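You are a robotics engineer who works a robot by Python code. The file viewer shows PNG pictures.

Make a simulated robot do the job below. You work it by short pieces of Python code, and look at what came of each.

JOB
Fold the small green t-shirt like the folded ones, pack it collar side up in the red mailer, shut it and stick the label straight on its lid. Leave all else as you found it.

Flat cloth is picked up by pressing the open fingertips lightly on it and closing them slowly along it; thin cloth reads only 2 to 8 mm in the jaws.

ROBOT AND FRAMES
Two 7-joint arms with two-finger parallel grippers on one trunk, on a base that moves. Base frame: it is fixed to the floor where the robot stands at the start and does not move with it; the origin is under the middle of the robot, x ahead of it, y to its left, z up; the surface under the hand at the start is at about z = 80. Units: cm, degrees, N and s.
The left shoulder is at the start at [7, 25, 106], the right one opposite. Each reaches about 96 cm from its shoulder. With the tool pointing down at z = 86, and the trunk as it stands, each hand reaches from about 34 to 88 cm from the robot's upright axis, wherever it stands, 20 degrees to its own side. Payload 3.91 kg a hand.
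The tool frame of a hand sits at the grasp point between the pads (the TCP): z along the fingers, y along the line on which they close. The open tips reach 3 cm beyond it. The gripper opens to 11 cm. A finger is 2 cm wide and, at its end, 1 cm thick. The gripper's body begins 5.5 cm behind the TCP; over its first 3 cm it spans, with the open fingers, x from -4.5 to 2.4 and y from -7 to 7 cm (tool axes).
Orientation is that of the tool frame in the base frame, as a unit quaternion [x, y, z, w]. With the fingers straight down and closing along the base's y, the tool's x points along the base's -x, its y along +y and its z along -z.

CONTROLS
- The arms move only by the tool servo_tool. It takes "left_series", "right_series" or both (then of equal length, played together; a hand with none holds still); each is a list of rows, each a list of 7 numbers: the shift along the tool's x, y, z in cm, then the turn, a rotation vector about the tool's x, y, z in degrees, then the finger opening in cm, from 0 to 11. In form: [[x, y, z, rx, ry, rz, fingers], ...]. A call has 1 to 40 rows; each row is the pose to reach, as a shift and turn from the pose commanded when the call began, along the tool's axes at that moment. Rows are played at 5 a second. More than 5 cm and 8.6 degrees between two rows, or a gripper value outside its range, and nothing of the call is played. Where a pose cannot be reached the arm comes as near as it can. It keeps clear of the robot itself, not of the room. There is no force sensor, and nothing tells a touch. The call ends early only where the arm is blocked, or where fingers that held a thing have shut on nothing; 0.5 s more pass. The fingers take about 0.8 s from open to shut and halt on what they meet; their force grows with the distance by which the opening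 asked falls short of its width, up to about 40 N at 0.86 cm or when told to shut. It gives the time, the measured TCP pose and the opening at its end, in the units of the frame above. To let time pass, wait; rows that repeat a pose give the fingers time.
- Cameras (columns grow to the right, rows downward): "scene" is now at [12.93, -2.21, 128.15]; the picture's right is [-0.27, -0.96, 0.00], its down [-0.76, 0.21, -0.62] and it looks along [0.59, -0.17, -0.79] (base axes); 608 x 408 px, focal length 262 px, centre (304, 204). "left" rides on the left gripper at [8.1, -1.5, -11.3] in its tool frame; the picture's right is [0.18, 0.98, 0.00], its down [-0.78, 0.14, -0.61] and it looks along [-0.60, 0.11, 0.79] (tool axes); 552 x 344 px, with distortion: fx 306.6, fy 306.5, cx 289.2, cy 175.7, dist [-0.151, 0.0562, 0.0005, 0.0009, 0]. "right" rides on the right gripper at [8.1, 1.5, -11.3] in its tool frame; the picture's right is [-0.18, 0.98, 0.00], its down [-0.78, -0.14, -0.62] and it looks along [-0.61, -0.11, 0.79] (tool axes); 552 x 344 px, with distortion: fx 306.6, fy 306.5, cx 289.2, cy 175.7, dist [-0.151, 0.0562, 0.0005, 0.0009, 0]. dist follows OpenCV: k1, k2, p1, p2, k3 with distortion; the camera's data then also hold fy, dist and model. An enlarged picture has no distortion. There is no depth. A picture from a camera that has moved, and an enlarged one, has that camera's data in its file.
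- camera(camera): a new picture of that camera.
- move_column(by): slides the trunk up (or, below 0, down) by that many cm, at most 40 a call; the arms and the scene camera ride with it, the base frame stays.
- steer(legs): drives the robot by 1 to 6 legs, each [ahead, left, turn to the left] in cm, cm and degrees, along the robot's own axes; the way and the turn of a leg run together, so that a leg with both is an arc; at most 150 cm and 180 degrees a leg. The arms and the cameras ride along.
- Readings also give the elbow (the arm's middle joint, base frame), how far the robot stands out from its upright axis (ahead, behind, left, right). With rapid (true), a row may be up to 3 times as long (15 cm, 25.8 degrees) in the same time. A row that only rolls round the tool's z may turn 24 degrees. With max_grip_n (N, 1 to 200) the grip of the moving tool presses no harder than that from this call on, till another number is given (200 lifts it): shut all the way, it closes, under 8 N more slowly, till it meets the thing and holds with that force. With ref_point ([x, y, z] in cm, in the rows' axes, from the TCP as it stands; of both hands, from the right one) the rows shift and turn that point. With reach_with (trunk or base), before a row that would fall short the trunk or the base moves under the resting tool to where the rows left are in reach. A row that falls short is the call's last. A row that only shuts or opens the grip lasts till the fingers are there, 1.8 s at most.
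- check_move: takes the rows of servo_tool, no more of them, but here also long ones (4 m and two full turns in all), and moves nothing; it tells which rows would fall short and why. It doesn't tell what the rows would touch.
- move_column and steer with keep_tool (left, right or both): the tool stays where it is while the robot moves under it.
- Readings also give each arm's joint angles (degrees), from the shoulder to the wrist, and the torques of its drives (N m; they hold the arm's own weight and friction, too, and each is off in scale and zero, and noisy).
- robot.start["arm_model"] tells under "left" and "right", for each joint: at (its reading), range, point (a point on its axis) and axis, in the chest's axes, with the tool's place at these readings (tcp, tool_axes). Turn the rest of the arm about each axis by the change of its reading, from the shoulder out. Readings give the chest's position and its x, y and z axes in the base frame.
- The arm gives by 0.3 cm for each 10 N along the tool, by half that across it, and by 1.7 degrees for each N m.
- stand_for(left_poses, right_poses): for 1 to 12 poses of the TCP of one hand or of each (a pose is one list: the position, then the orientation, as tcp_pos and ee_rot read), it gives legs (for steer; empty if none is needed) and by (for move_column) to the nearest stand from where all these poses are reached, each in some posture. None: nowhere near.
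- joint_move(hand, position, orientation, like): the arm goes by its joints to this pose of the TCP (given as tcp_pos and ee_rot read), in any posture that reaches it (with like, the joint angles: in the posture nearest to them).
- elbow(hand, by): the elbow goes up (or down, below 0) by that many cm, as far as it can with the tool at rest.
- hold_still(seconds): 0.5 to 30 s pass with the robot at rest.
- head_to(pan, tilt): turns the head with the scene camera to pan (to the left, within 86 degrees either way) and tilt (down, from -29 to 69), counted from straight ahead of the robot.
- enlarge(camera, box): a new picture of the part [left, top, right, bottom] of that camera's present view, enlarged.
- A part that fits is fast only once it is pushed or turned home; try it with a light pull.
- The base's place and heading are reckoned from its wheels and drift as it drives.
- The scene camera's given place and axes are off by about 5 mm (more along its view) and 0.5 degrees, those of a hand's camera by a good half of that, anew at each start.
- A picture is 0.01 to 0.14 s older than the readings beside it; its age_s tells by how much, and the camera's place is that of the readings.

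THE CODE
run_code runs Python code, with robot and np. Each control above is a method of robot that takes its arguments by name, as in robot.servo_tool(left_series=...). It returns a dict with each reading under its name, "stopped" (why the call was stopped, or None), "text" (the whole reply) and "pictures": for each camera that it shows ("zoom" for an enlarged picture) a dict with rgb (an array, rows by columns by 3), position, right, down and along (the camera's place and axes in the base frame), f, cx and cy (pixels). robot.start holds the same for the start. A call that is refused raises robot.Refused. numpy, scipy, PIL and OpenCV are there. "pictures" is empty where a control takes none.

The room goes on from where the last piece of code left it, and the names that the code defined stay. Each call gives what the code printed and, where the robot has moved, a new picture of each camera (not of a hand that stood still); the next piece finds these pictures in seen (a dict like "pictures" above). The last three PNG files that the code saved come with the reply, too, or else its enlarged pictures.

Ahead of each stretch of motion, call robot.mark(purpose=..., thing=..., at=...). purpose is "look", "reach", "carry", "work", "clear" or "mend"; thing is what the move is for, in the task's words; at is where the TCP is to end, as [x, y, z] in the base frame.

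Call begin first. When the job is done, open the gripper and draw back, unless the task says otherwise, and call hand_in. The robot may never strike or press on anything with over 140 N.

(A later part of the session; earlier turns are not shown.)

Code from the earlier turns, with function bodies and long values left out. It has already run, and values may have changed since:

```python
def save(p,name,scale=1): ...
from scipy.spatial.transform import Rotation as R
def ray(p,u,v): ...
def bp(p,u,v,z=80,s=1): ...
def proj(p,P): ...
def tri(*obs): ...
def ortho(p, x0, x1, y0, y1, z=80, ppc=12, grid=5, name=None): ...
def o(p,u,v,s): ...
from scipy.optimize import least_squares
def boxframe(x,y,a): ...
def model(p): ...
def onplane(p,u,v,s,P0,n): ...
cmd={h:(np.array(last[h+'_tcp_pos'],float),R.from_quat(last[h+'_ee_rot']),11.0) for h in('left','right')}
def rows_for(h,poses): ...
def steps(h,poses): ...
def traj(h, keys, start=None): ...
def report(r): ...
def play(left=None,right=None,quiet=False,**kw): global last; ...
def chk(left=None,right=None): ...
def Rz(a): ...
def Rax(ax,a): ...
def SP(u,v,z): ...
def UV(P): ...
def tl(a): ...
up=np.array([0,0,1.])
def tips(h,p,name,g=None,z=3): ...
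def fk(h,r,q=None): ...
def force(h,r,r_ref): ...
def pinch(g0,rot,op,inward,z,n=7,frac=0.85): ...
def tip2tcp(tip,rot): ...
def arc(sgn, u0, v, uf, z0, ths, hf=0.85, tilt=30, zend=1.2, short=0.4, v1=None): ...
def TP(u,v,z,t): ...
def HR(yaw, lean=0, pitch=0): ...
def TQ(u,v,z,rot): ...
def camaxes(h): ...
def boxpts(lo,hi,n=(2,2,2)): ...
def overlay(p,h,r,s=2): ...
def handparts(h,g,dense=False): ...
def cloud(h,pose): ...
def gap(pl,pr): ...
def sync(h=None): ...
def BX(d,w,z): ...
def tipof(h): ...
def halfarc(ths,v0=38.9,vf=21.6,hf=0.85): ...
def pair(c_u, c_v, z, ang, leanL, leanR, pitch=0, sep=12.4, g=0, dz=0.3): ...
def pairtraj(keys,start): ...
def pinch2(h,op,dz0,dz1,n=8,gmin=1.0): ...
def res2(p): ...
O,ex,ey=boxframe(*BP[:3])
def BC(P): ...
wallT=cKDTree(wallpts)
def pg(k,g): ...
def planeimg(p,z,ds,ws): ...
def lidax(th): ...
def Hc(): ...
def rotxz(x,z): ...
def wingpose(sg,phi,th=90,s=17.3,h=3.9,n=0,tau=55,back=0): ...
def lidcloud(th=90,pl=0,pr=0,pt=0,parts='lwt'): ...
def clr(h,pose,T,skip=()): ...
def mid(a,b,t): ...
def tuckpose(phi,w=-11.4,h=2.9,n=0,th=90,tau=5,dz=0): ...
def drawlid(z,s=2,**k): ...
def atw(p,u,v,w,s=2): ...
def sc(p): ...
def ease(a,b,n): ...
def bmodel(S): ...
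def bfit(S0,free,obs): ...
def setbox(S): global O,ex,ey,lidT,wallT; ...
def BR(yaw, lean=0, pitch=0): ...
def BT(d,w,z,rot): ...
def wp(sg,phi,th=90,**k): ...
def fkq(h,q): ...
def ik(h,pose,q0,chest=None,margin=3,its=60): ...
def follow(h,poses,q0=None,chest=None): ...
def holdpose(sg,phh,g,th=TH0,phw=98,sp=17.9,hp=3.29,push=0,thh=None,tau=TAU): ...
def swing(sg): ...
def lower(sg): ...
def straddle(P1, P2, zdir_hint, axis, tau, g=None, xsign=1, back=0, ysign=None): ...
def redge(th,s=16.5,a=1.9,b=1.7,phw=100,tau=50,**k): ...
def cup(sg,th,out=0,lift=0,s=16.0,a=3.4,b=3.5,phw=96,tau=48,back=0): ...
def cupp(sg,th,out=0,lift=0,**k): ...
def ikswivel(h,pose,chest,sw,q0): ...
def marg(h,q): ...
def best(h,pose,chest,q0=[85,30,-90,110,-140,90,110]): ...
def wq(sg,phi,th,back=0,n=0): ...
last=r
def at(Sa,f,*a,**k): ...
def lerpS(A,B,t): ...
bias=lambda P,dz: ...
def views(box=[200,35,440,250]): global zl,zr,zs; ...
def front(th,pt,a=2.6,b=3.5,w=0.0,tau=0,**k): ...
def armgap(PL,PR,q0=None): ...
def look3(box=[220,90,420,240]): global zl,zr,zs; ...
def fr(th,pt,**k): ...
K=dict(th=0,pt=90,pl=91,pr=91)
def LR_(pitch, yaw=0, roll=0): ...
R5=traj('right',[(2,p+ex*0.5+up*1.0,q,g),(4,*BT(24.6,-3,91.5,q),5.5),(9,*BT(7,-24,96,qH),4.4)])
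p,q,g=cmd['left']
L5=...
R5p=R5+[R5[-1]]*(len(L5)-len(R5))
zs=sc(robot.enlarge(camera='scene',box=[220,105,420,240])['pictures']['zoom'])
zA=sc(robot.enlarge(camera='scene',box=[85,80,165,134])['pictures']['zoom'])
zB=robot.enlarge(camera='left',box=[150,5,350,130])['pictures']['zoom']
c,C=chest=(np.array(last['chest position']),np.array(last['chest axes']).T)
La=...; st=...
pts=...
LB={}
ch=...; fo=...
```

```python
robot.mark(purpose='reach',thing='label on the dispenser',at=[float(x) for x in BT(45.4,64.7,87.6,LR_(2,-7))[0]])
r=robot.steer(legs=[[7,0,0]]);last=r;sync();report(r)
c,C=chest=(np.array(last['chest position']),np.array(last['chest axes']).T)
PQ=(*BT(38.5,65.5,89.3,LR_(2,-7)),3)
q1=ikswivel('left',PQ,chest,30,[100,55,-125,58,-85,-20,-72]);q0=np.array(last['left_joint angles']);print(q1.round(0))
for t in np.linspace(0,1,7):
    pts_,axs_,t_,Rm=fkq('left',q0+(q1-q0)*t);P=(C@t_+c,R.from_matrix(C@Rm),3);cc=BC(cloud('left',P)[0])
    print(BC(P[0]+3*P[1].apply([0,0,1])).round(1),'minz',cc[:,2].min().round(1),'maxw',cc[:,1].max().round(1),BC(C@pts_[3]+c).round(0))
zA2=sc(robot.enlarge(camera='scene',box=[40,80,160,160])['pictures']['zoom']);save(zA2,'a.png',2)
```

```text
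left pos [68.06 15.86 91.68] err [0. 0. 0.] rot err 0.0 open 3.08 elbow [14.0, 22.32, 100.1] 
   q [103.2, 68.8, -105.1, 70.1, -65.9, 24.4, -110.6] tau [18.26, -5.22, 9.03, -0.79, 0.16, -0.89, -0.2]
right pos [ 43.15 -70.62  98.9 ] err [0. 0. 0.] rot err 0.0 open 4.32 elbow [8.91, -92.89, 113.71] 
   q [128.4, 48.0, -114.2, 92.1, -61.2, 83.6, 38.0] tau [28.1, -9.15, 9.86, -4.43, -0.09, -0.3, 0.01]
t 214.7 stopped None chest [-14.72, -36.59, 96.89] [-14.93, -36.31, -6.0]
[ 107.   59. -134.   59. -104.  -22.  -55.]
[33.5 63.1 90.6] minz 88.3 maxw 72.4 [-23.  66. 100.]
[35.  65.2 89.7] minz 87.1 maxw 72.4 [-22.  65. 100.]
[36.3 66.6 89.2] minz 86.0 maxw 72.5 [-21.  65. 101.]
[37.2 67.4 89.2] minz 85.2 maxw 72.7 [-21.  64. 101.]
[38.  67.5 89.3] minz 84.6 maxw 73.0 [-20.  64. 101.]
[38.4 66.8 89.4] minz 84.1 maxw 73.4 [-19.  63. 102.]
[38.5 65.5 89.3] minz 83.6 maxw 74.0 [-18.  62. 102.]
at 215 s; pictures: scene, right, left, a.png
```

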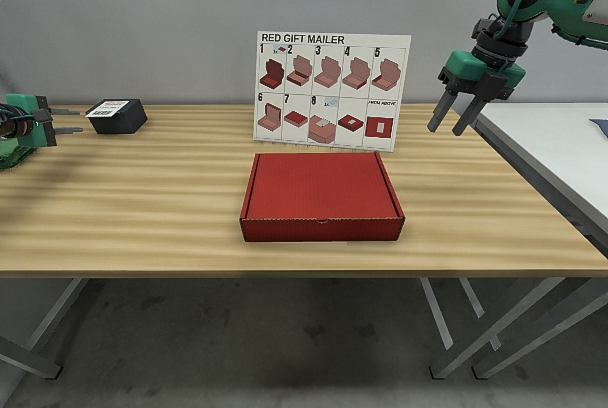

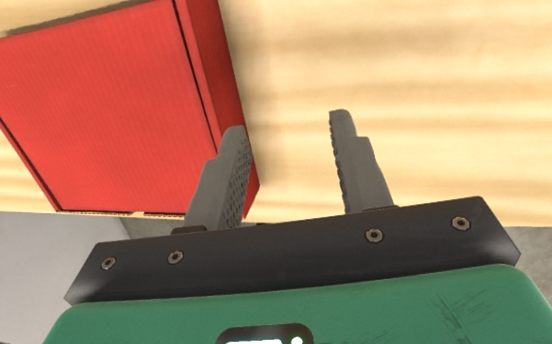

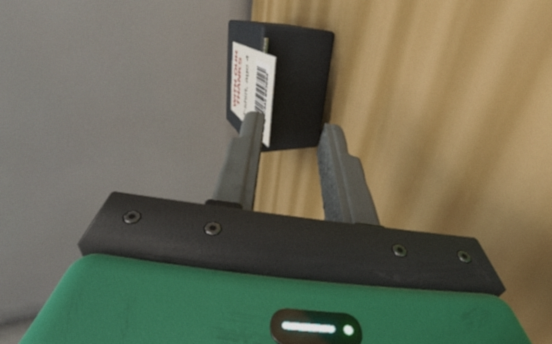

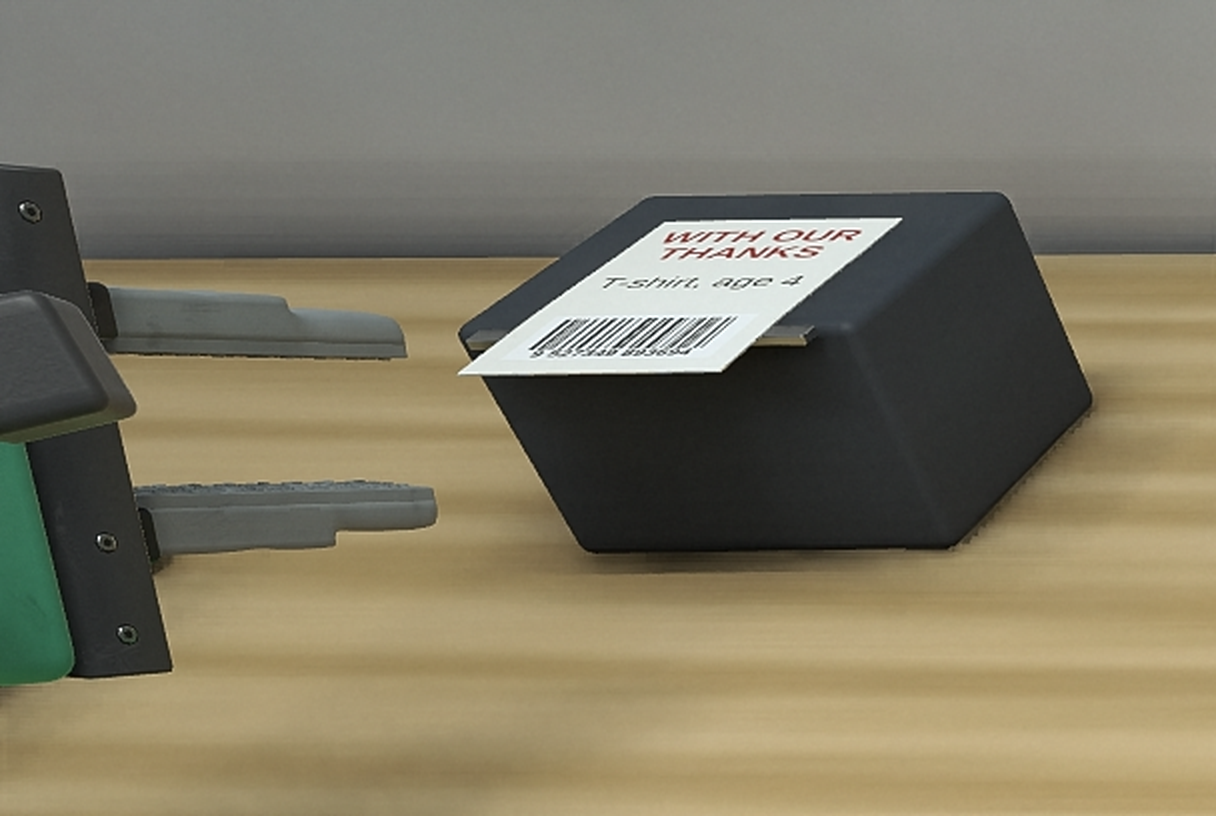

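```python
PQ=(*BT(39.5,65.4,88.4,LR_(2,-7)),3)
q1=ikswivel('left',PQ,chest,28,q1);print(q1.round(0))
r=robot.joint_move(hand='left',position=[float(x) for x in PQ[0]],orientation=[float(x) for x in PQ[1].as_quat()],like=[float(x) for x in q1]);last=r
print(r['text'][:300]);cmd['left']=PQ;report(r)
zA3=sc(robot.enlarge(camera='scene',box=[40,80,160,160])['pictures']['zoom']);save(zA3,'a.png',2)
zB3=robot.enlarge(camera='left',box=[190,20,420,165])['pictures']['zoom'];save(zB3,'b.png',2)
```

```text
[ 102.   58. -129.   56. -108.  -22.  -52.]
time: 216.6
left_tcp_pos: [73.58, 17.57, 88.43]
left_ee_rot: [-0.453, 0.558, -0.539, 0.439]
left_opening: 3.08
left_joint angles: [102.2, 59.1, -126.8, 57.2, -109.4, -21.0, -52.7]
left_joint torques: [20.0, -4.07, 6.46, -2.87, 0.36, -0.71, -0.19]
left_elbow: [19.29, 18.69, 100.19]
right_tcp_pos: [43
left pos [73.58 17.57 88.43] err [-0.05 -0.05 -0.07] rot err 0.1 open 3.08 elbow [19.29, 18.69, 100.19] 
   q [102.2, 59.1, -126.8, 57.2, -109.4, -21.0, -52.7] tau [20.0, -4.07, 6.46, -2.87, 0.36, -0.71, -0.19]
right pos [ 43.16 -70.63  98.88] err [ 0.01 -0.01 -0.02] rot err 0.0 open 4.32 elbow [8.93, -92.92, 113.52] 
   q [128.2, 48.1, -113.6, 92.0, -61.3, 84.0, 38.1] tau [28.18, -9.07, 9.8, -4.04, -0.04, -0.28, 0.08]
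t 216.6 stopped None chest [-14.71, -36.61, 96.73] [-14.95, -36.31, -6.0]
at 217 s; pictures: scene, left, a.png, b.png
```

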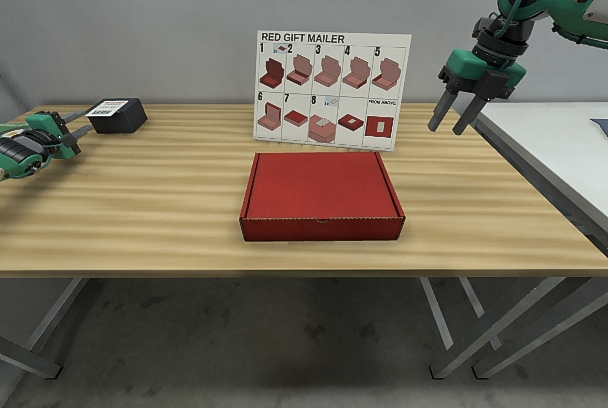

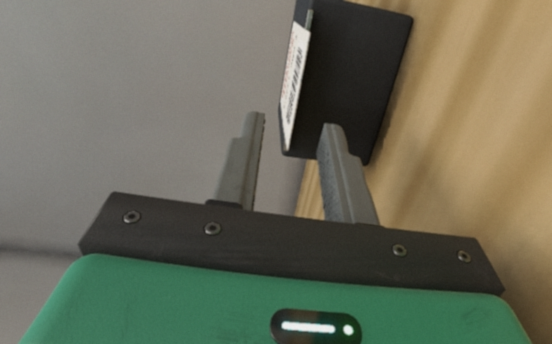

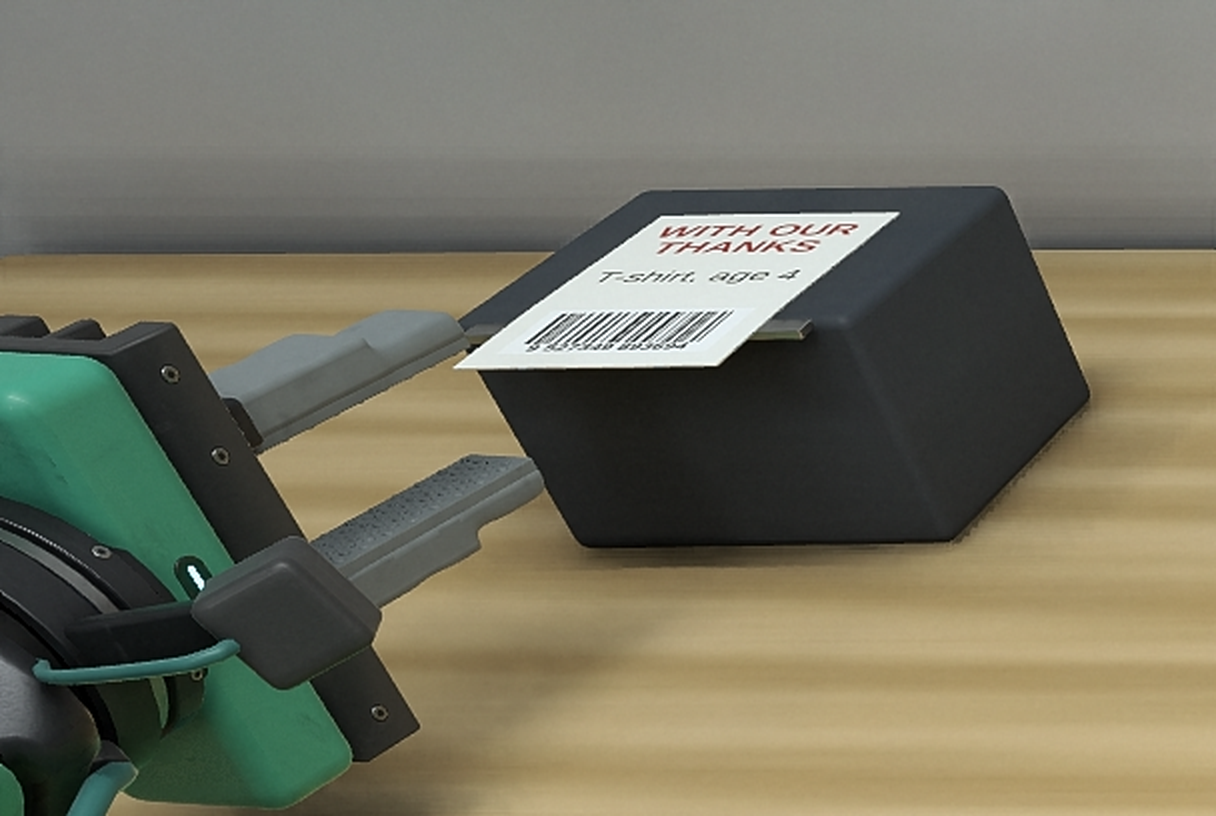

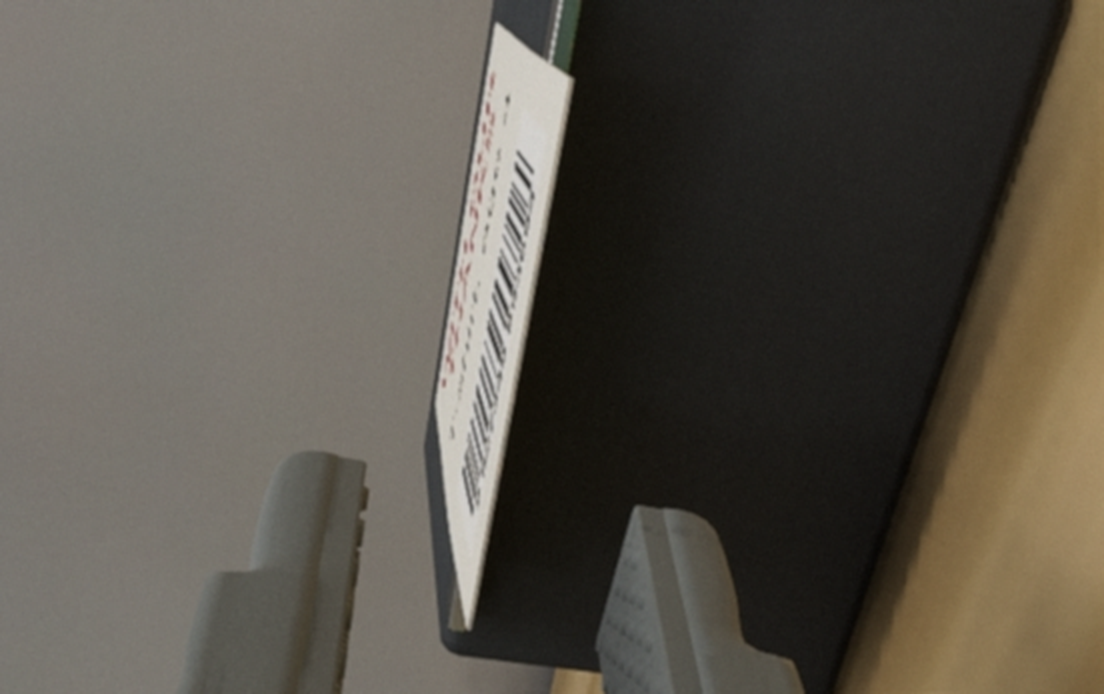

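```python
Pm=(np.array(last['left_tcp_pos']),R.from_quat(last['left_ee_rot']));gm=last['left_opening']
for k,a,b in(('FL',(454,368),(471,629)),('FR',(719,366),(573,79)),('BR',(900,212),(496,22)),('BL',(660,215),(434,397)),('upR',(469,348),(366,462)),('loR',(531,459),(636,507)),('loL',(468,455),(597,648))):
    X,e=tri(o(zA3,*a,2),o(zB3,*b,2));LB[k]=X;print(k,BC(X).round(2),e,'tool',Pm[1].inv().apply(X-Pm[0]).round(2))
for k,v in(('upR',[1,-gm/2,3]),('loR',[1,gm/2,3]),('loL',[-1,gm/2,3])):
    X=Pm[0]+Pm[1].apply(v);print(k,BC(X).round(2),(proj(zB3,X)*2).round(0),(proj(zA3,X)*2).round(0))
obj=np.array([[0,3.81,0],[0,-3.81,0],[11.43,-3.81,0],[11.43,3.81,0]]);uvB=np.array([(471,629),(573,79),(496,22),(434,397)])/2
def res(x): return (proj(zB3,np.array([BX(*p) for p in R.from_rotvec(x[3:],degrees=True).apply(obj)+x[:3]]))-uvB).ravel()
f=least_squares(res,[43.6,64.7,87.2,0,0,0]);print(f.x,f.fun.round(1))
for u,v in((550,62),(462,631)): print('bar',BC(bp(zB3,u,v,f.x[2]-0.05,2)))
```

```text
FL [42.28 67.73 87.66] [0.24, 0.24] tool [-2.71  0.59  5.54]
FR [42.94 60.47 87.52] [0.31, 0.31] tool [4.42 0.67 7.08]
BR [54.53 60.62 87.67] [0.32, 0.32] tool [ 2.87  0.14 18.56]
BL [53.82 67.94 87.81] [0.28, 0.28] tool [-4.31  0.06 16.96]
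upR [39.04 64.29 89.62] [0.23, 0.23] tool [ 1.09 -1.28  2.67]
loR [39.3  64.49 86.34] [0.29, 0.29] tool [0.87 1.99 3.02]
loL [39.48 66.41 86.37] [0.29, 0.29] tool [-1.06  1.96  2.96]
upR [39.38 64.35 89.87] [[361. 441.]] [[460. 329.]]
loR [39.28 64.36 86.79] [[626. 486.]] [[518. 436.]]
loL [39.52 66.35 86.79] [[586. 629.]] [[452. 432.]]
[43.01 64.42 87.76 -0.14 -1.01  0.57] [-0.3 -0.7  0.3  0.5 -0.3 -1.1  0.4  1.5]
bar [46.4  60.7  87.71]
bar [44.19 68.91 87.71]
at 217 s; pictures: none, as the robot has not moved
```

```python
qg=LR_(0.5,-6.3)
PG=BT(44.75,64.35,87.88,qg)
L6=traj('left',[(3,*BT(42.4,64.7,87.95,qg),2.6),(4,*PG,2.0)])
L6+=[(*PG,1.0),(*PG,0)]
fo=follow('left',L6);print(fo[-1][0].round(0),BC(fo[-1][3]).round(0),BC(cloud('left',L6[-1])[0])[:,2].min())
rref=last
r=play(left=L6,max_grip_n=20)
zA4=sc(robot.enlarge(camera='scene',box=[40,80,160,160])['pictures']['zoom']);save(zA4,'a.png',2)
zB4=robot.enlarge(camera='left',box=[170,0,420,200])['pictures']['zoom'];save(zB4,'b.png',2)
```

```text
[  96.   48. -128.   41. -109.  -25.  -44.] [-11.  57.  98.] 81.95440401335114
left pos [78.82 16.13 87.91] err [0.05 0.03 0.  ] rot err 0.3 open 0.32 elbow [24.69, 13.71, 98.68] 
   q [96.5, 48.9, -127.1, 42.1, -109.5, -24.5, -45.4] tau [23.52, -1.41, 4.55, -3.69, 0.26, -0.6, -0.17]
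right pos [ 43.18 -70.63  98.85] err [ 0.03 -0.01 -0.05] rot err 0.0 open 4.32 elbow [8.93, -92.92, 113.52] 
   q [128.2, 48.1, -113.6, 92.1, -61.3, 84.0, 38.1] tau [28.73, -8.94, 9.83, -3.97, -0.03, -0.24, 0.03]
t 219.7 stopped None chest [-14.66, -36.62, 96.73] [-14.94, -36.31, -6.0]
at 220 s; pictures: scene, left, a.png, b.png
```

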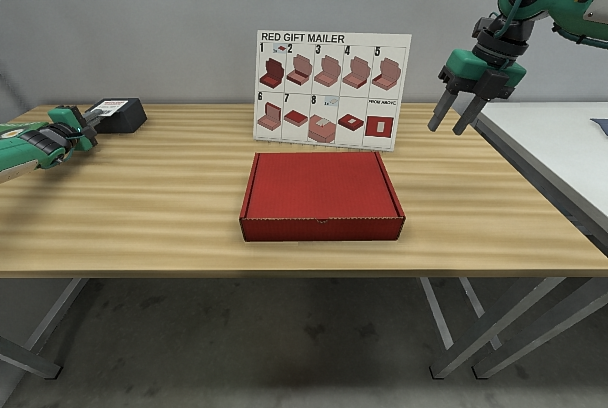

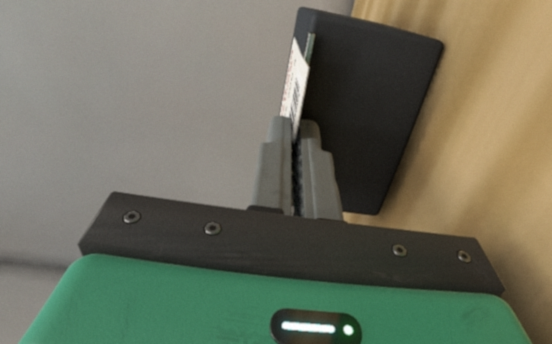

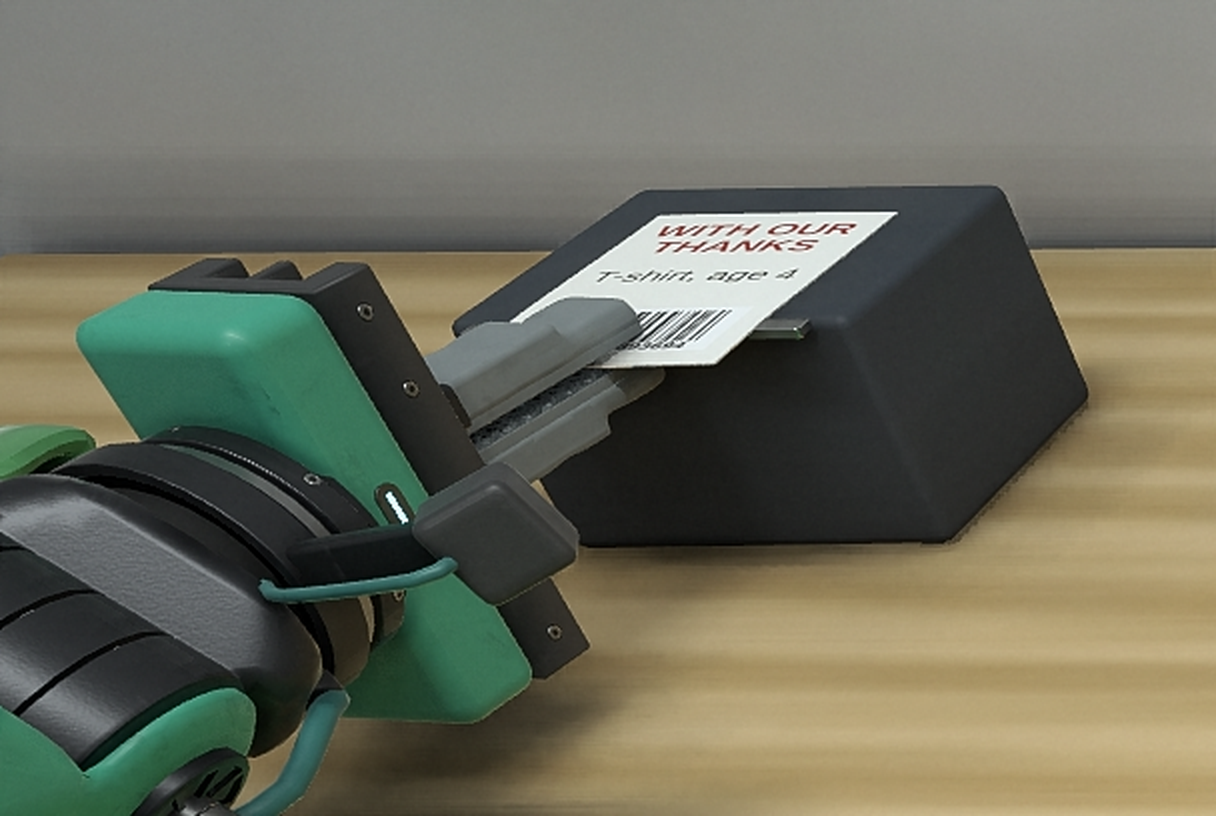

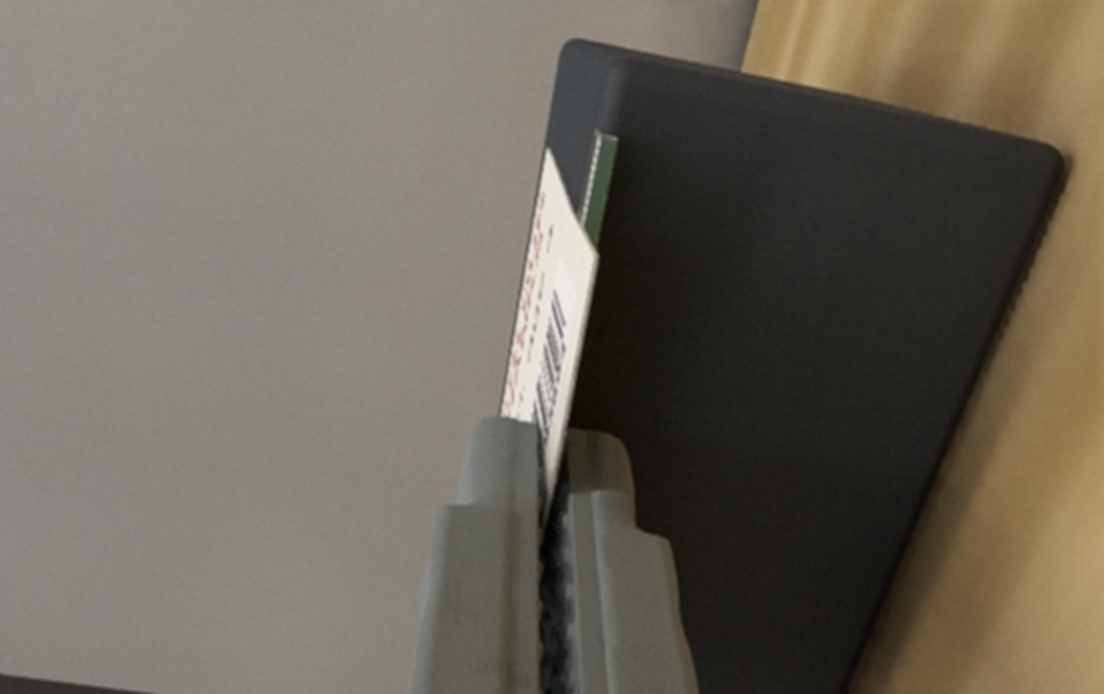

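```python
p,q,g=cmd['left']
robot.mark(purpose='carry',thing='label',at=[float(x) for x in BT(7.3,-2.0,88,LR_(8,-7))[0]])
L7=[(p-ex*a+up*b,q,0) for a,b in((0.3,0.03),(0.9,0.08),(1.6,0.15),(2.4,0.25),(3.0,0.35))]
rref=last
r=play(left=L7);print(force('left',r,rref))
zA4=sc(robot.enlarge(camera='scene',box=[40,80,160,160])['pictures']['zoom']);save(zA4,'a.png',2)
zB4=robot.enlarge(camera='left',box=[170,0,420,200])['pictures']['zoom'];save(zB4,'b.png',2)
```

```text
left pos [75.7  16.35 88.26] err [-0.08 -0.    0.  ] rot err 0.3 open 0.03 elbow [21.2, 17.17, 99.22] 
   q [98.4, 55.9, -122.8, 53.2, -106.6, -20.9, -55.2] tau [21.77, -2.82, 6.68, -2.87, 0.15, -0.98, -0.14]
right pos [ 43.17 -70.64  98.87] err [ 0.02 -0.02 -0.03] rot err 0.0 open 4.32 elbow [8.93, -92.92, 113.52] 
   q [128.2, 48.1, -113.6, 92.0, -61.3, 84.0, 38.1] tau [27.77, -9.82, 9.81, -4.47, -0.05, -0.26, 0.04]
t 221.2 stopped None chest [-14.7, -36.62, 96.73] [-14.95, -36.31, -6.0]
[-1.39  1.68  0.75]
at 221 s; pictures: scene, left, a.png, b.png
```

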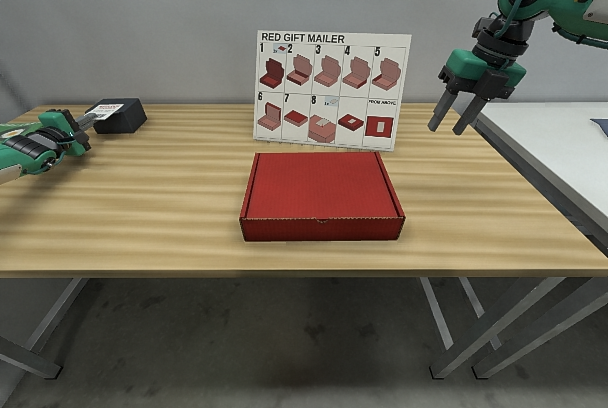

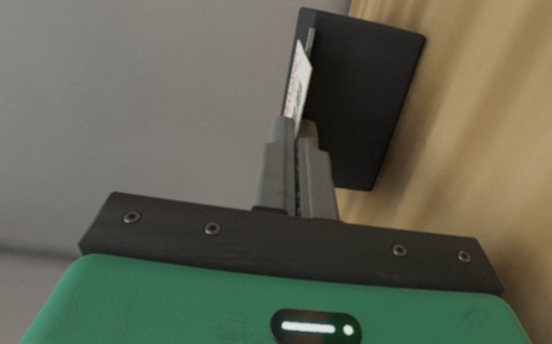

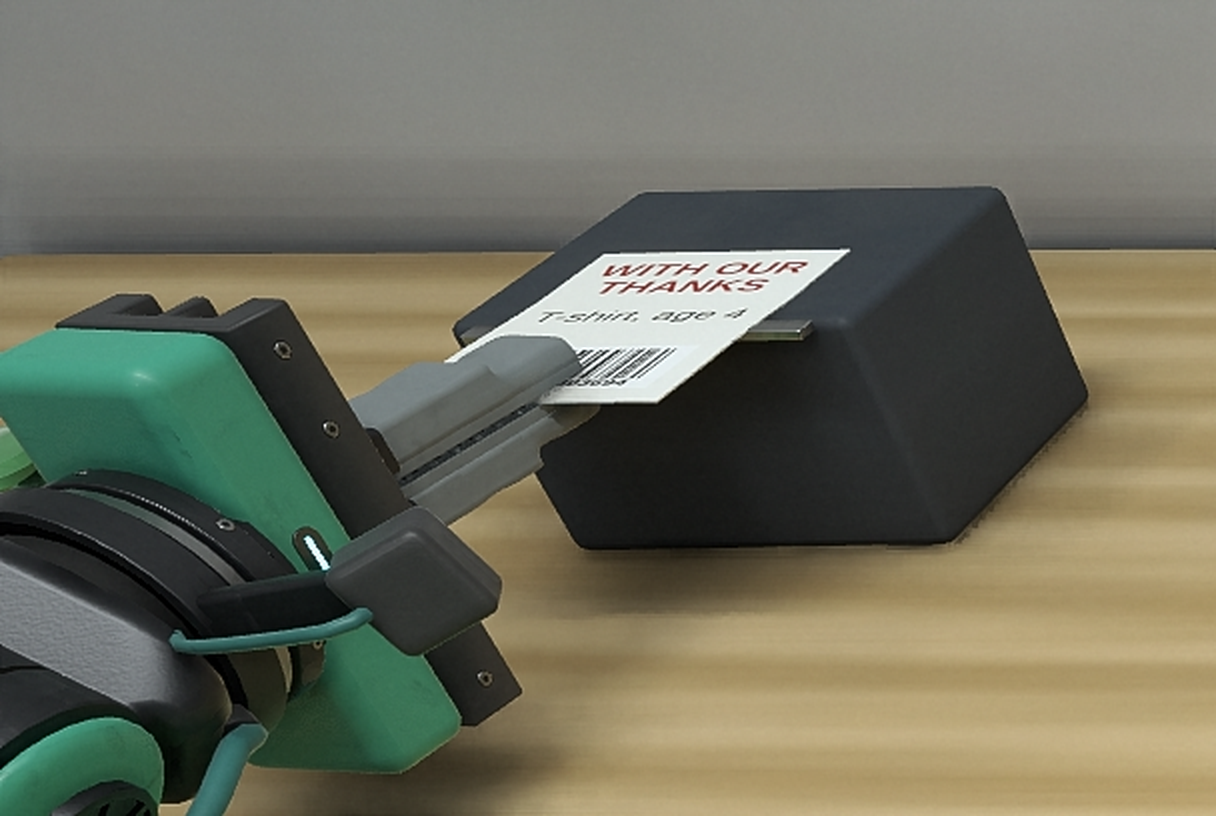

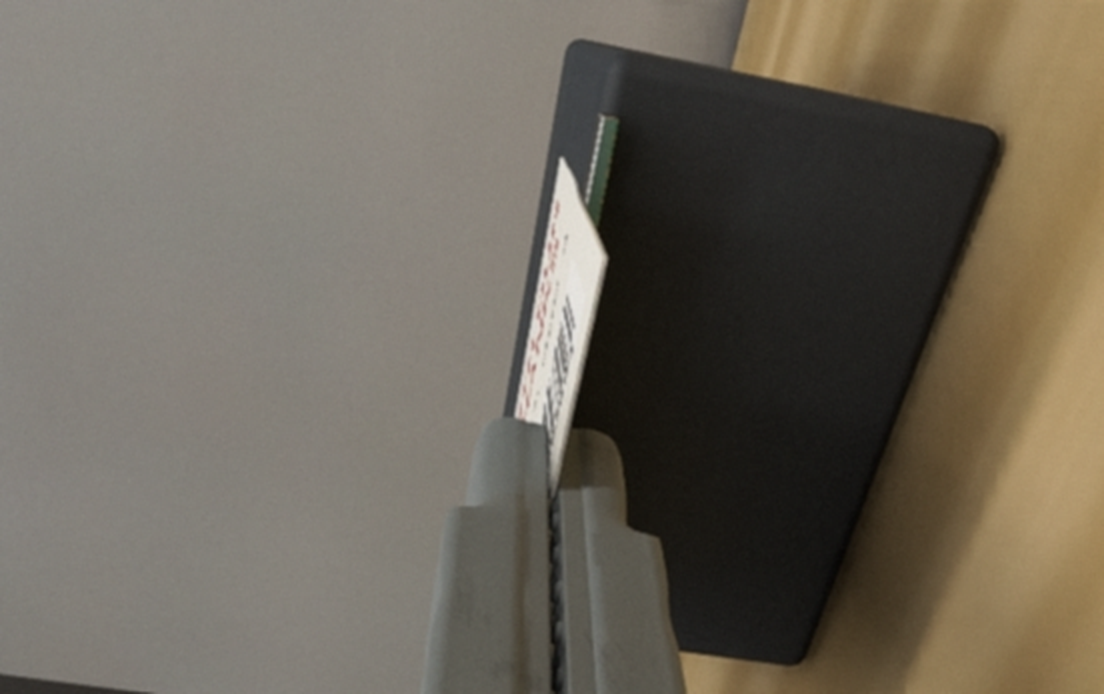

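```python
print(BC(tipof('left')))
def carry(pit,zz):
    return traj('left',[(4,*BT(34.5,63.3,90.0,LR_(pit*0.5,-6.3)),0),(8,*BT(22,40,zz,LR_(pit,-6.3)),0),(10,*BT(10,8,zz,LR_(pit*0.4,-6.3)),0),(4,*BT(7.3,-1.5,92,LR_(2,-6.3)),0)])
for pit,zz in((-4,93),(-10,93.5)):
    L8=carry(pit,zz);fo=follow('left',L8);print(pit,steps('left',L8))
    for P,f in list(zip(L8,fo))[1::2]: print(BC(P[0]).round(0),f[0].round(0),round(f[1],2),BC(f[3]).round(0),BC(cloud('left',P)[0])[:,2].min().round(1))
    chk(left=L8)
```

```text
[41.75 64.35 88.23]
-4 (np.float64(4.055502516480139), np.float64(1.1273338333126761))
[36. 64. 89.] [  98.   62. -118.   62. -102.  -19.  -65.] 0.0 [-19.  63.  99.] 82.9
[32. 64. 90.] [  98.   69. -113.   73.  -94.  -16.  -79.] 0.0 [-23.  66.  98.] 83.4
[28. 61. 91.] [  97.   75. -109.   84.  -73.  -15. -104.] 0.0 [-27.  67.  97.] 84.1
[25. 55. 92.] [ 103.   77. -115.   97.  -45.  -21. -132.] 0.0 [-29.  68.  98.] 84.8
[22. 47. 92.] [ 108.   76. -119.  110.  -30.  -31. -148.] 0.0 [-28.  68.  99.] 85.4
[19. 40. 93.] [ 109.   73. -121.  119.  -22.  -43. -155.] 0.0 [-26.  67. 100.] 85.7
[16. 34. 93.] [ 109.   68. -121.  127.  -18.  -55. -159.] 0.0 [-23.  65. 101.] 85.7
[14. 27. 93.] [ 108.   59. -120.  132.  -14.  -68. -160.] 0.0 [-18.  62. 102.] 85.9
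[11. 21. 93.] [ 106.   48. -117.  135.   -9.  -81. -161.] 0.0 [-12.  58. 103.] 86.1
[ 9. 14. 93.] [ 104.   37. -114.  135.   -5.  -92. -162.] 0.0 [ -7.  51. 104.] 86.3
[ 7.  8. 93.] [ 102.   26. -110.  134.   -0. -101. -162.] 0.0 [ -4.  45. 104.] 86.6
[ 5.  3. 93.] [ 100.   16. -106.  130.    4. -106. -163.] 0.0 [ -1.  38. 103.] 86.6
[ 4. -1. 92.] [  99.   10. -104.  127.    7. -109. -163.] 0.0 [ -1.  34. 102.] 86.3
every row is in reach
-10 (np.float64(4.059706113338552), np.float64(1.8649294561756395))
[36. 64. 89.] [  97.   62. -117.   62. -101.  -20.  -67.] 0.0 [-19.  63.  98.] 82.4
[32. 64. 90.] [  96.   69. -112.   72.  -92.  -20.  -81.] 0.0 [-23.  66.  97.] 82.3
[28. 61. 91.] [  95.   74. -108.   84.  -77.  -21. -100.] 0.0 [-26.  67.  97.] 82.6
[25. 55. 92.] [  97.   77. -109.   97.  -56.  -26. -124.] 0.0 [-28.  68.  97.] 83.1
[22. 47. 93.] [  99.   76. -112.  109.  -41.  -35. -141.] 0.0 [-28.  67.  98.] 83.6
[19. 40. 93.] [ 100.   73. -113.  118.  -32.  -46. -150.] 0.0 [-26.  67.  98.] 83.9
[16. 34. 93.] [ 100.   68. -113.  126.  -27.  -56. -157.] 0.0 [-23.  65.  99.] 84.1
[14. 27. 93.] [  99.   60. -113.  131.  -22.  -69. -161.] 0.0 [-18.  63.  99.] 84.5
[11. 21. 93.] [  98.   50. -111.  135.  -16.  -81. -165.] 0.0 [-12.  58. 100.] 85.0
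[ 9. 14. 93.] [  97.   38. -108.  135.  -11.  -93. -167.] 0.0 [ -7.  52. 100.] 85.6
[ 7.  8. 93.] [  96.   28. -105.  134.   -6. -101. -168.] 0.0 [ -3.  46. 100.] 86.2
[ 5.  3. 93.] [  95.   18. -102.  130.   -1. -107. -169.] 0.0 [ -1.  39. 100.] 86.6
[ 4. -1. 92.] [  94.   11. -100.  127.    3. -109. -169.] 0.0 [-0. 34. 99.] 86.3
every row is in reach
at 221 s; pictures: scene
```

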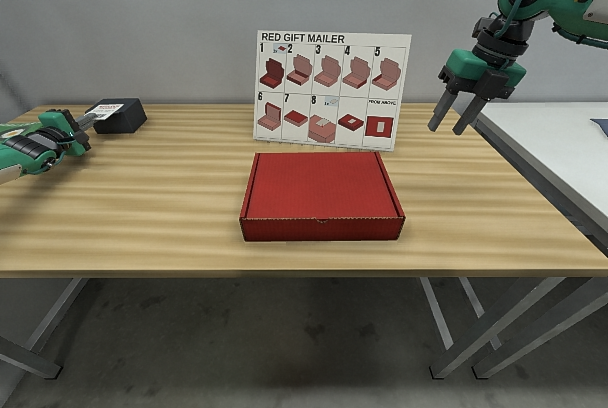

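```python
L8=carry(-4,93)
r=play(left=L8[:16])
zA5=sc(robot.enlarge(camera='scene',box=[120,90,300,210])['pictures']['zoom']);save(zA5,'a.png',2)
zB5=robot.enlarge(camera='left',box=[200,0,480,200])['pictures']['zoom'];save(zB5,'b.png',2)
```

```text
left pos [ 47.6  -18.84  92.88] err [ 0.03 -0.01  0.01] rot err 0.3 open 0.03 elbow [18.6, 19.01, 102.1] 
   q [106.9, 60.0, -118.8, 132.6, -14.5, -67.8, -160.8] tau [15.98, -2.92, 7.1, 0.15, -1.01, -0.29, -0.16]
right pos [ 43.16 -70.72  98.84] err [ 0.01 -0.1  -0.06] rot err 0.0 open 4.32 elbow [8.99, -92.89, 113.5] 
   q [128.1, 48.1, -113.7, 92.0, -61.4, 83.9, 38.1] tau [27.73, -9.53, 10.06, -4.14, -0.04, -0.25, 0.08]
t 225.4 stopped None chest [-14.72, -36.65, 96.78] [-14.94, -36.31, -6.0]
at 225 s; pictures: scene, left, a.png, b.png
```

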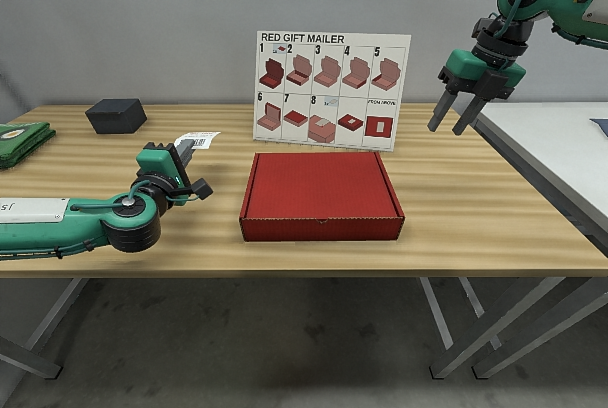

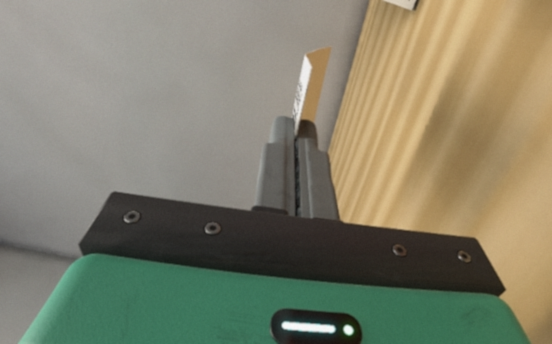

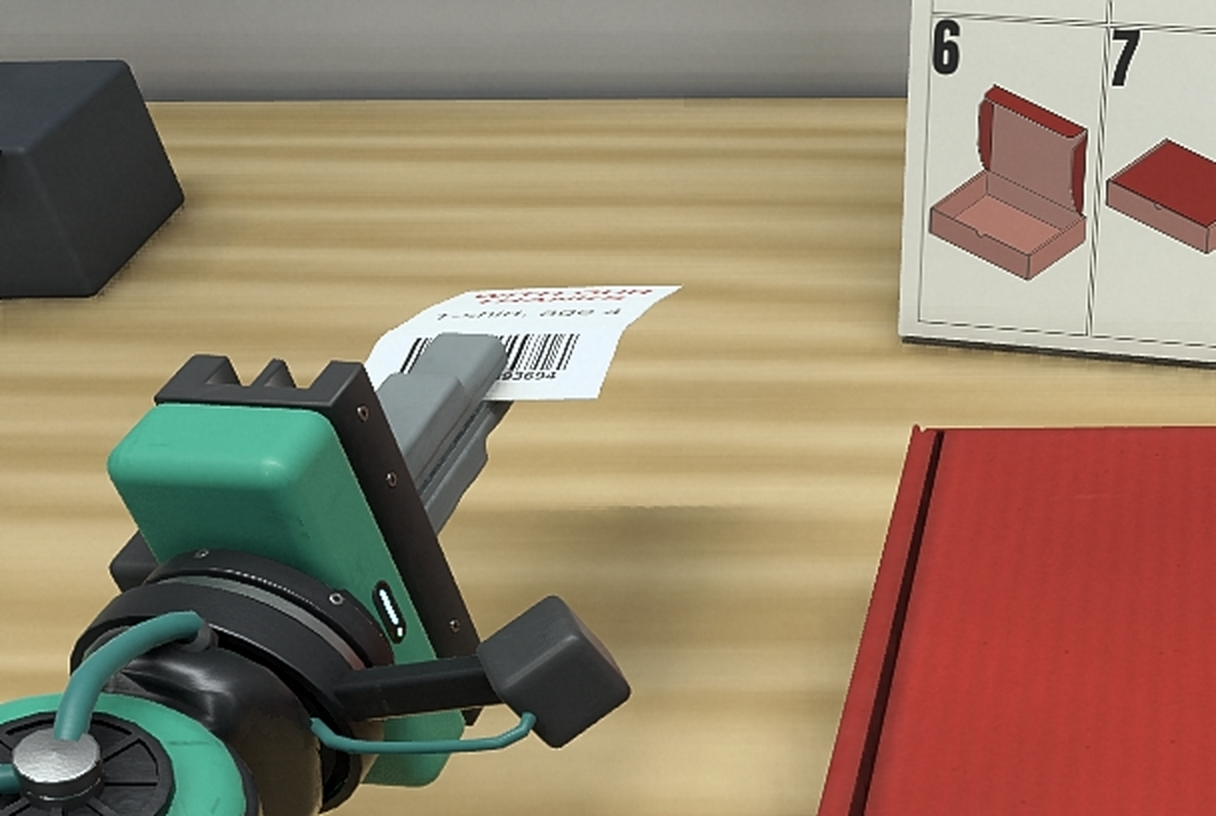

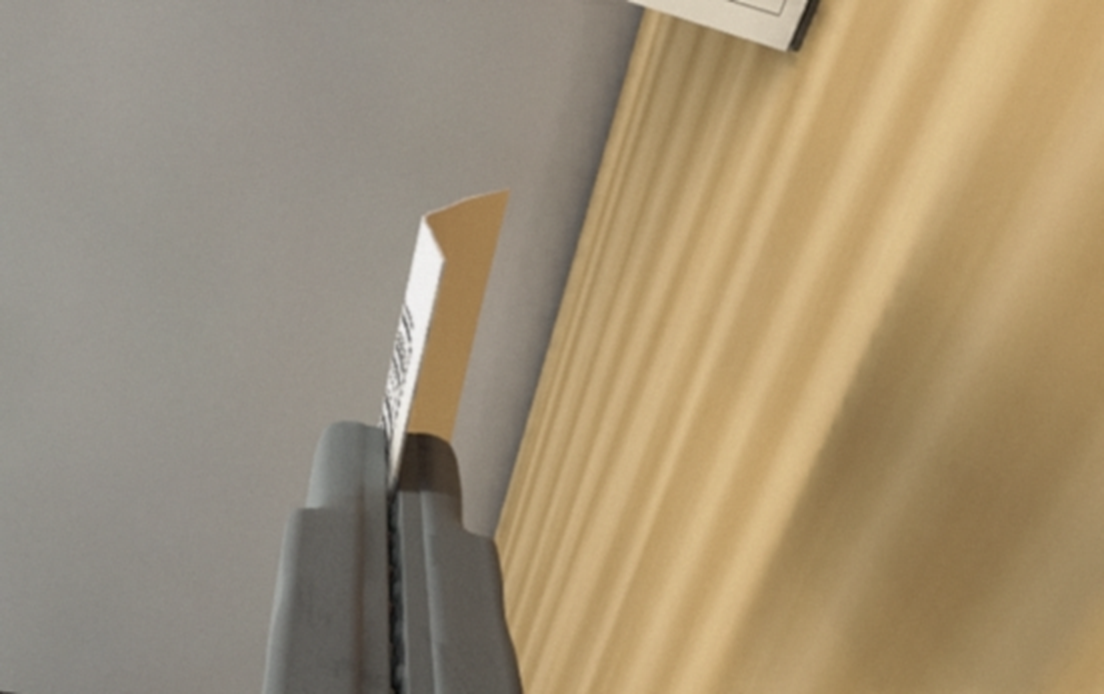

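```python
Pm=(np.array(last['left_tcp_pos']),R.from_quat(last['left_ee_rot']))
for k,a,b in(('FR',(597,398),(444,260)),('h1',(627,326),(425,217)),('h2',(655,302),(465,200)),('BR',(682,285),(509,190))):
    X,e=tri(o(zA5,*a,2),o(zB5,*b,2));LB[k]=X;print(k,BC(X).round(2),e,'tool',Pm[1].inv().apply(X-Pm[0]).round(2))
print('BL',BC(bp(zA5,470,291,LB['BR'][2],2)).round(2),'h1L',BC(bp(zA5,381,335,LB['h1'][2],2)).round(2),'front',BC(bp(zA5,487,400,LB['FR'][2],2)).round(2))
print('tip',BC(Pm[0]+Pm[1].apply([0,0,3])))
zs=sc(robot.enlarge(camera='scene',box=[220,125,420,260])['pictures']['zoom']);save(drawlid(zs,s=2,**K),'a.png')
zr=robot.camera(camera='right')['pictures']['right'];save(drawlid(zr,**K),'c.png')
```

```text
FR [13.89 22.81 92.79] [0.12, 0.12] tool [4.37 0.15 0.73]
h1 [18.2  22.98 92.93] [0.19, 0.19] tool [3.73 0.29 4.99]
h2 [21.46 23.02 92.11] [0.21, 0.21] tool [3.32 1.32 8.16]
BR [25.03 23.11 90.93] [0.19, 0.19] tool [ 2.82  2.71 11.62]
BL [24.54 30.29 90.93] h1L [17.64 30.43 92.93] front [13.78 25.97 92.79]
tip [16.63 26.91 93.07]
at 225 s; pictures: a.png, c.png
```

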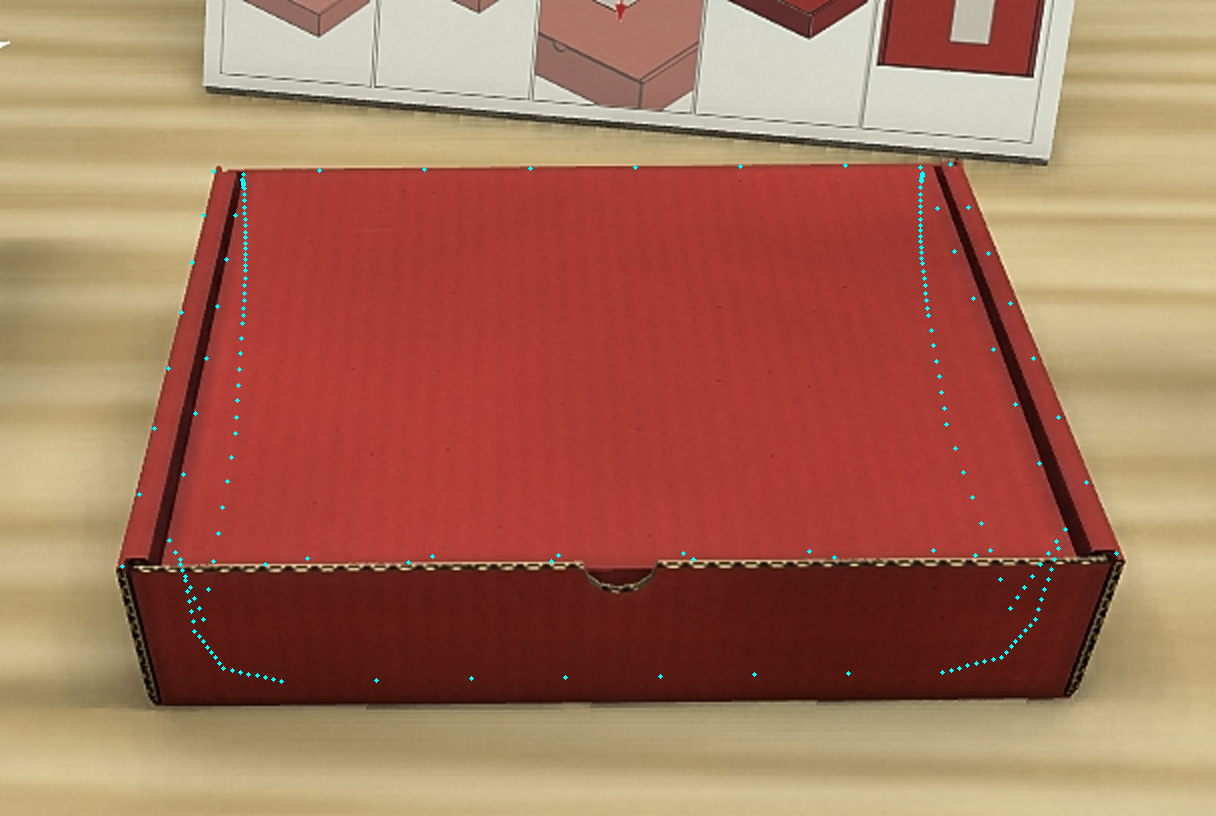

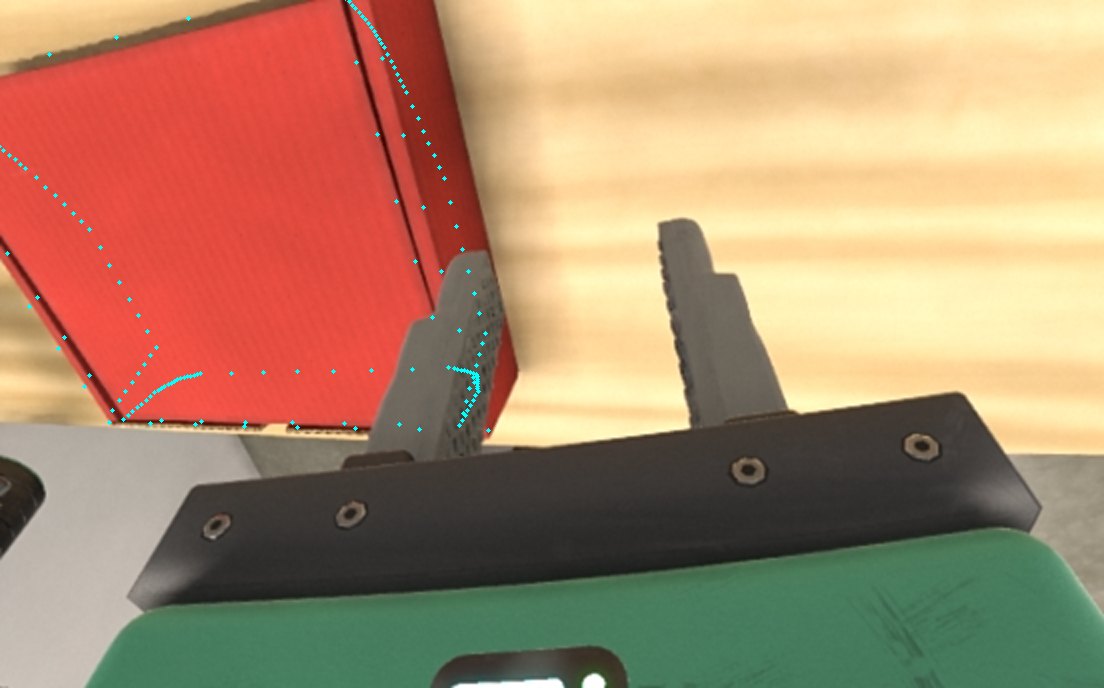

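```python
YW=-7.8
L9=traj('left',[(7,*BT(10.5,6,92.6,LR_(0,-7.3)),0),(5,*BT(7.7,-1.75,91.5,LR_(4,YW)),0)])
qP=BR(180,0,0)
R9=traj('right',[(12,*BT(15.2,-2.0,95.5,qP),4.4)])
Lp=traj('left',[(7,*BT(7.6,-1.75,88.35,LR_(10,YW)),0)],start=L9[-1]);Rp=traj('right',[(7,*BT(15.2,-2,86.2,qP),4.4)],start=R9[-1])
print(steps('left',L9),steps('right',R9))
fl=follow('left',L9+Lp);fr_=follow('right',R9+Rp)
for i in(5,11,15,18): print(fl[i][0].round(0),round(fl[i][1],2),fr_[i][0].round(0),gap((L9+Lp)[i],(R9+Rp)[i]),clr('left',bias((L9+Lp)[i],-0.4),wallT),BC(cloud('left',(L9+Lp)[i])[0])[:,2].min().round(1))
chk(left=L9+Lp,right=R9+Rp)
r=play(left=L9,right=R9)
zA6=sc(robot.enlarge(camera='scene',box=[220,115,420,250])['pictures']['zoom']);save(zA6,'a.png',2)
zB6=robot.enlarge(camera='left',box=[200,0,480,200])['pictures']['zoom'];save(zB6,'b.png',2)
zC6=robot.camera(camera='right')['pictures']['right'];save(zC6,'c.png',2)
```

```text
(np.float64(3.730575620182912), np.float64(0.9825097384715489)) (np.float64(2.4690214122129626), np.float64(1.2760558259364772))
[ 102.   28. -110.  133.   -0.  -96. -162.] 0.0 [ 126.   32. -113.   88.  -59.   84.   48.] (np.float64(17.03), 'f2', 'f2') (0.1, 'body') 86.6
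[  99.   11. -104.  127.    9. -106. -163.] 0.0 [ 124.   16. -112.   78.  -56.   87.   53.] (np.float64(6.99), 'f2', 'f2') (0.76, 'body') 86.1
[  97.   11. -103.  126.   11. -105. -163.] 0.0 [ 121.   17. -114.   82.  -59.   82.   55.] (np.float64(6.36), 'f2', 'f2') (0.95, 'body') 84.7
[  96.   11. -103.  126.   12. -104. -163.] 0.0 [ 119.   17. -116.   84.  -60.   78.   56.] (np.float64(6.35), 'f2', 'f2') (0.92, 'body') 83.9
every row is in reach
left pos [ 36.39 -46.52  91.9 ] err [0.08 0.05 0.19] rot err 0.5 open 0.03 elbow [31.42, -13.51, 112.19] 
   q [113.5, 6.4, -114.6, 127.1, 19.7, -101.9, -147.3] tau [15.54, -0.37, 4.93, -0.33, -0.27, 0.52, -0.05]
right pos [ 46.68 -48.13  98.51] err [-0.   -0.02  0.01] rot err 0.4 open 4.32 elbow [20.69, -75.09, 118.5] 
   q [124.5, 16.6, -112.0, 78.8, -55.8, 86.8, 54.1] tau [34.93, 1.03, 8.19, -5.41, -0.2, -0.13, 0.1]
t 228.2 stopped None chest [-14.7, -36.63, 97.03] [-14.94, -36.31, -6.0]
at 228 s; pictures: scene, right, left, a.png, b.png, c.png
```

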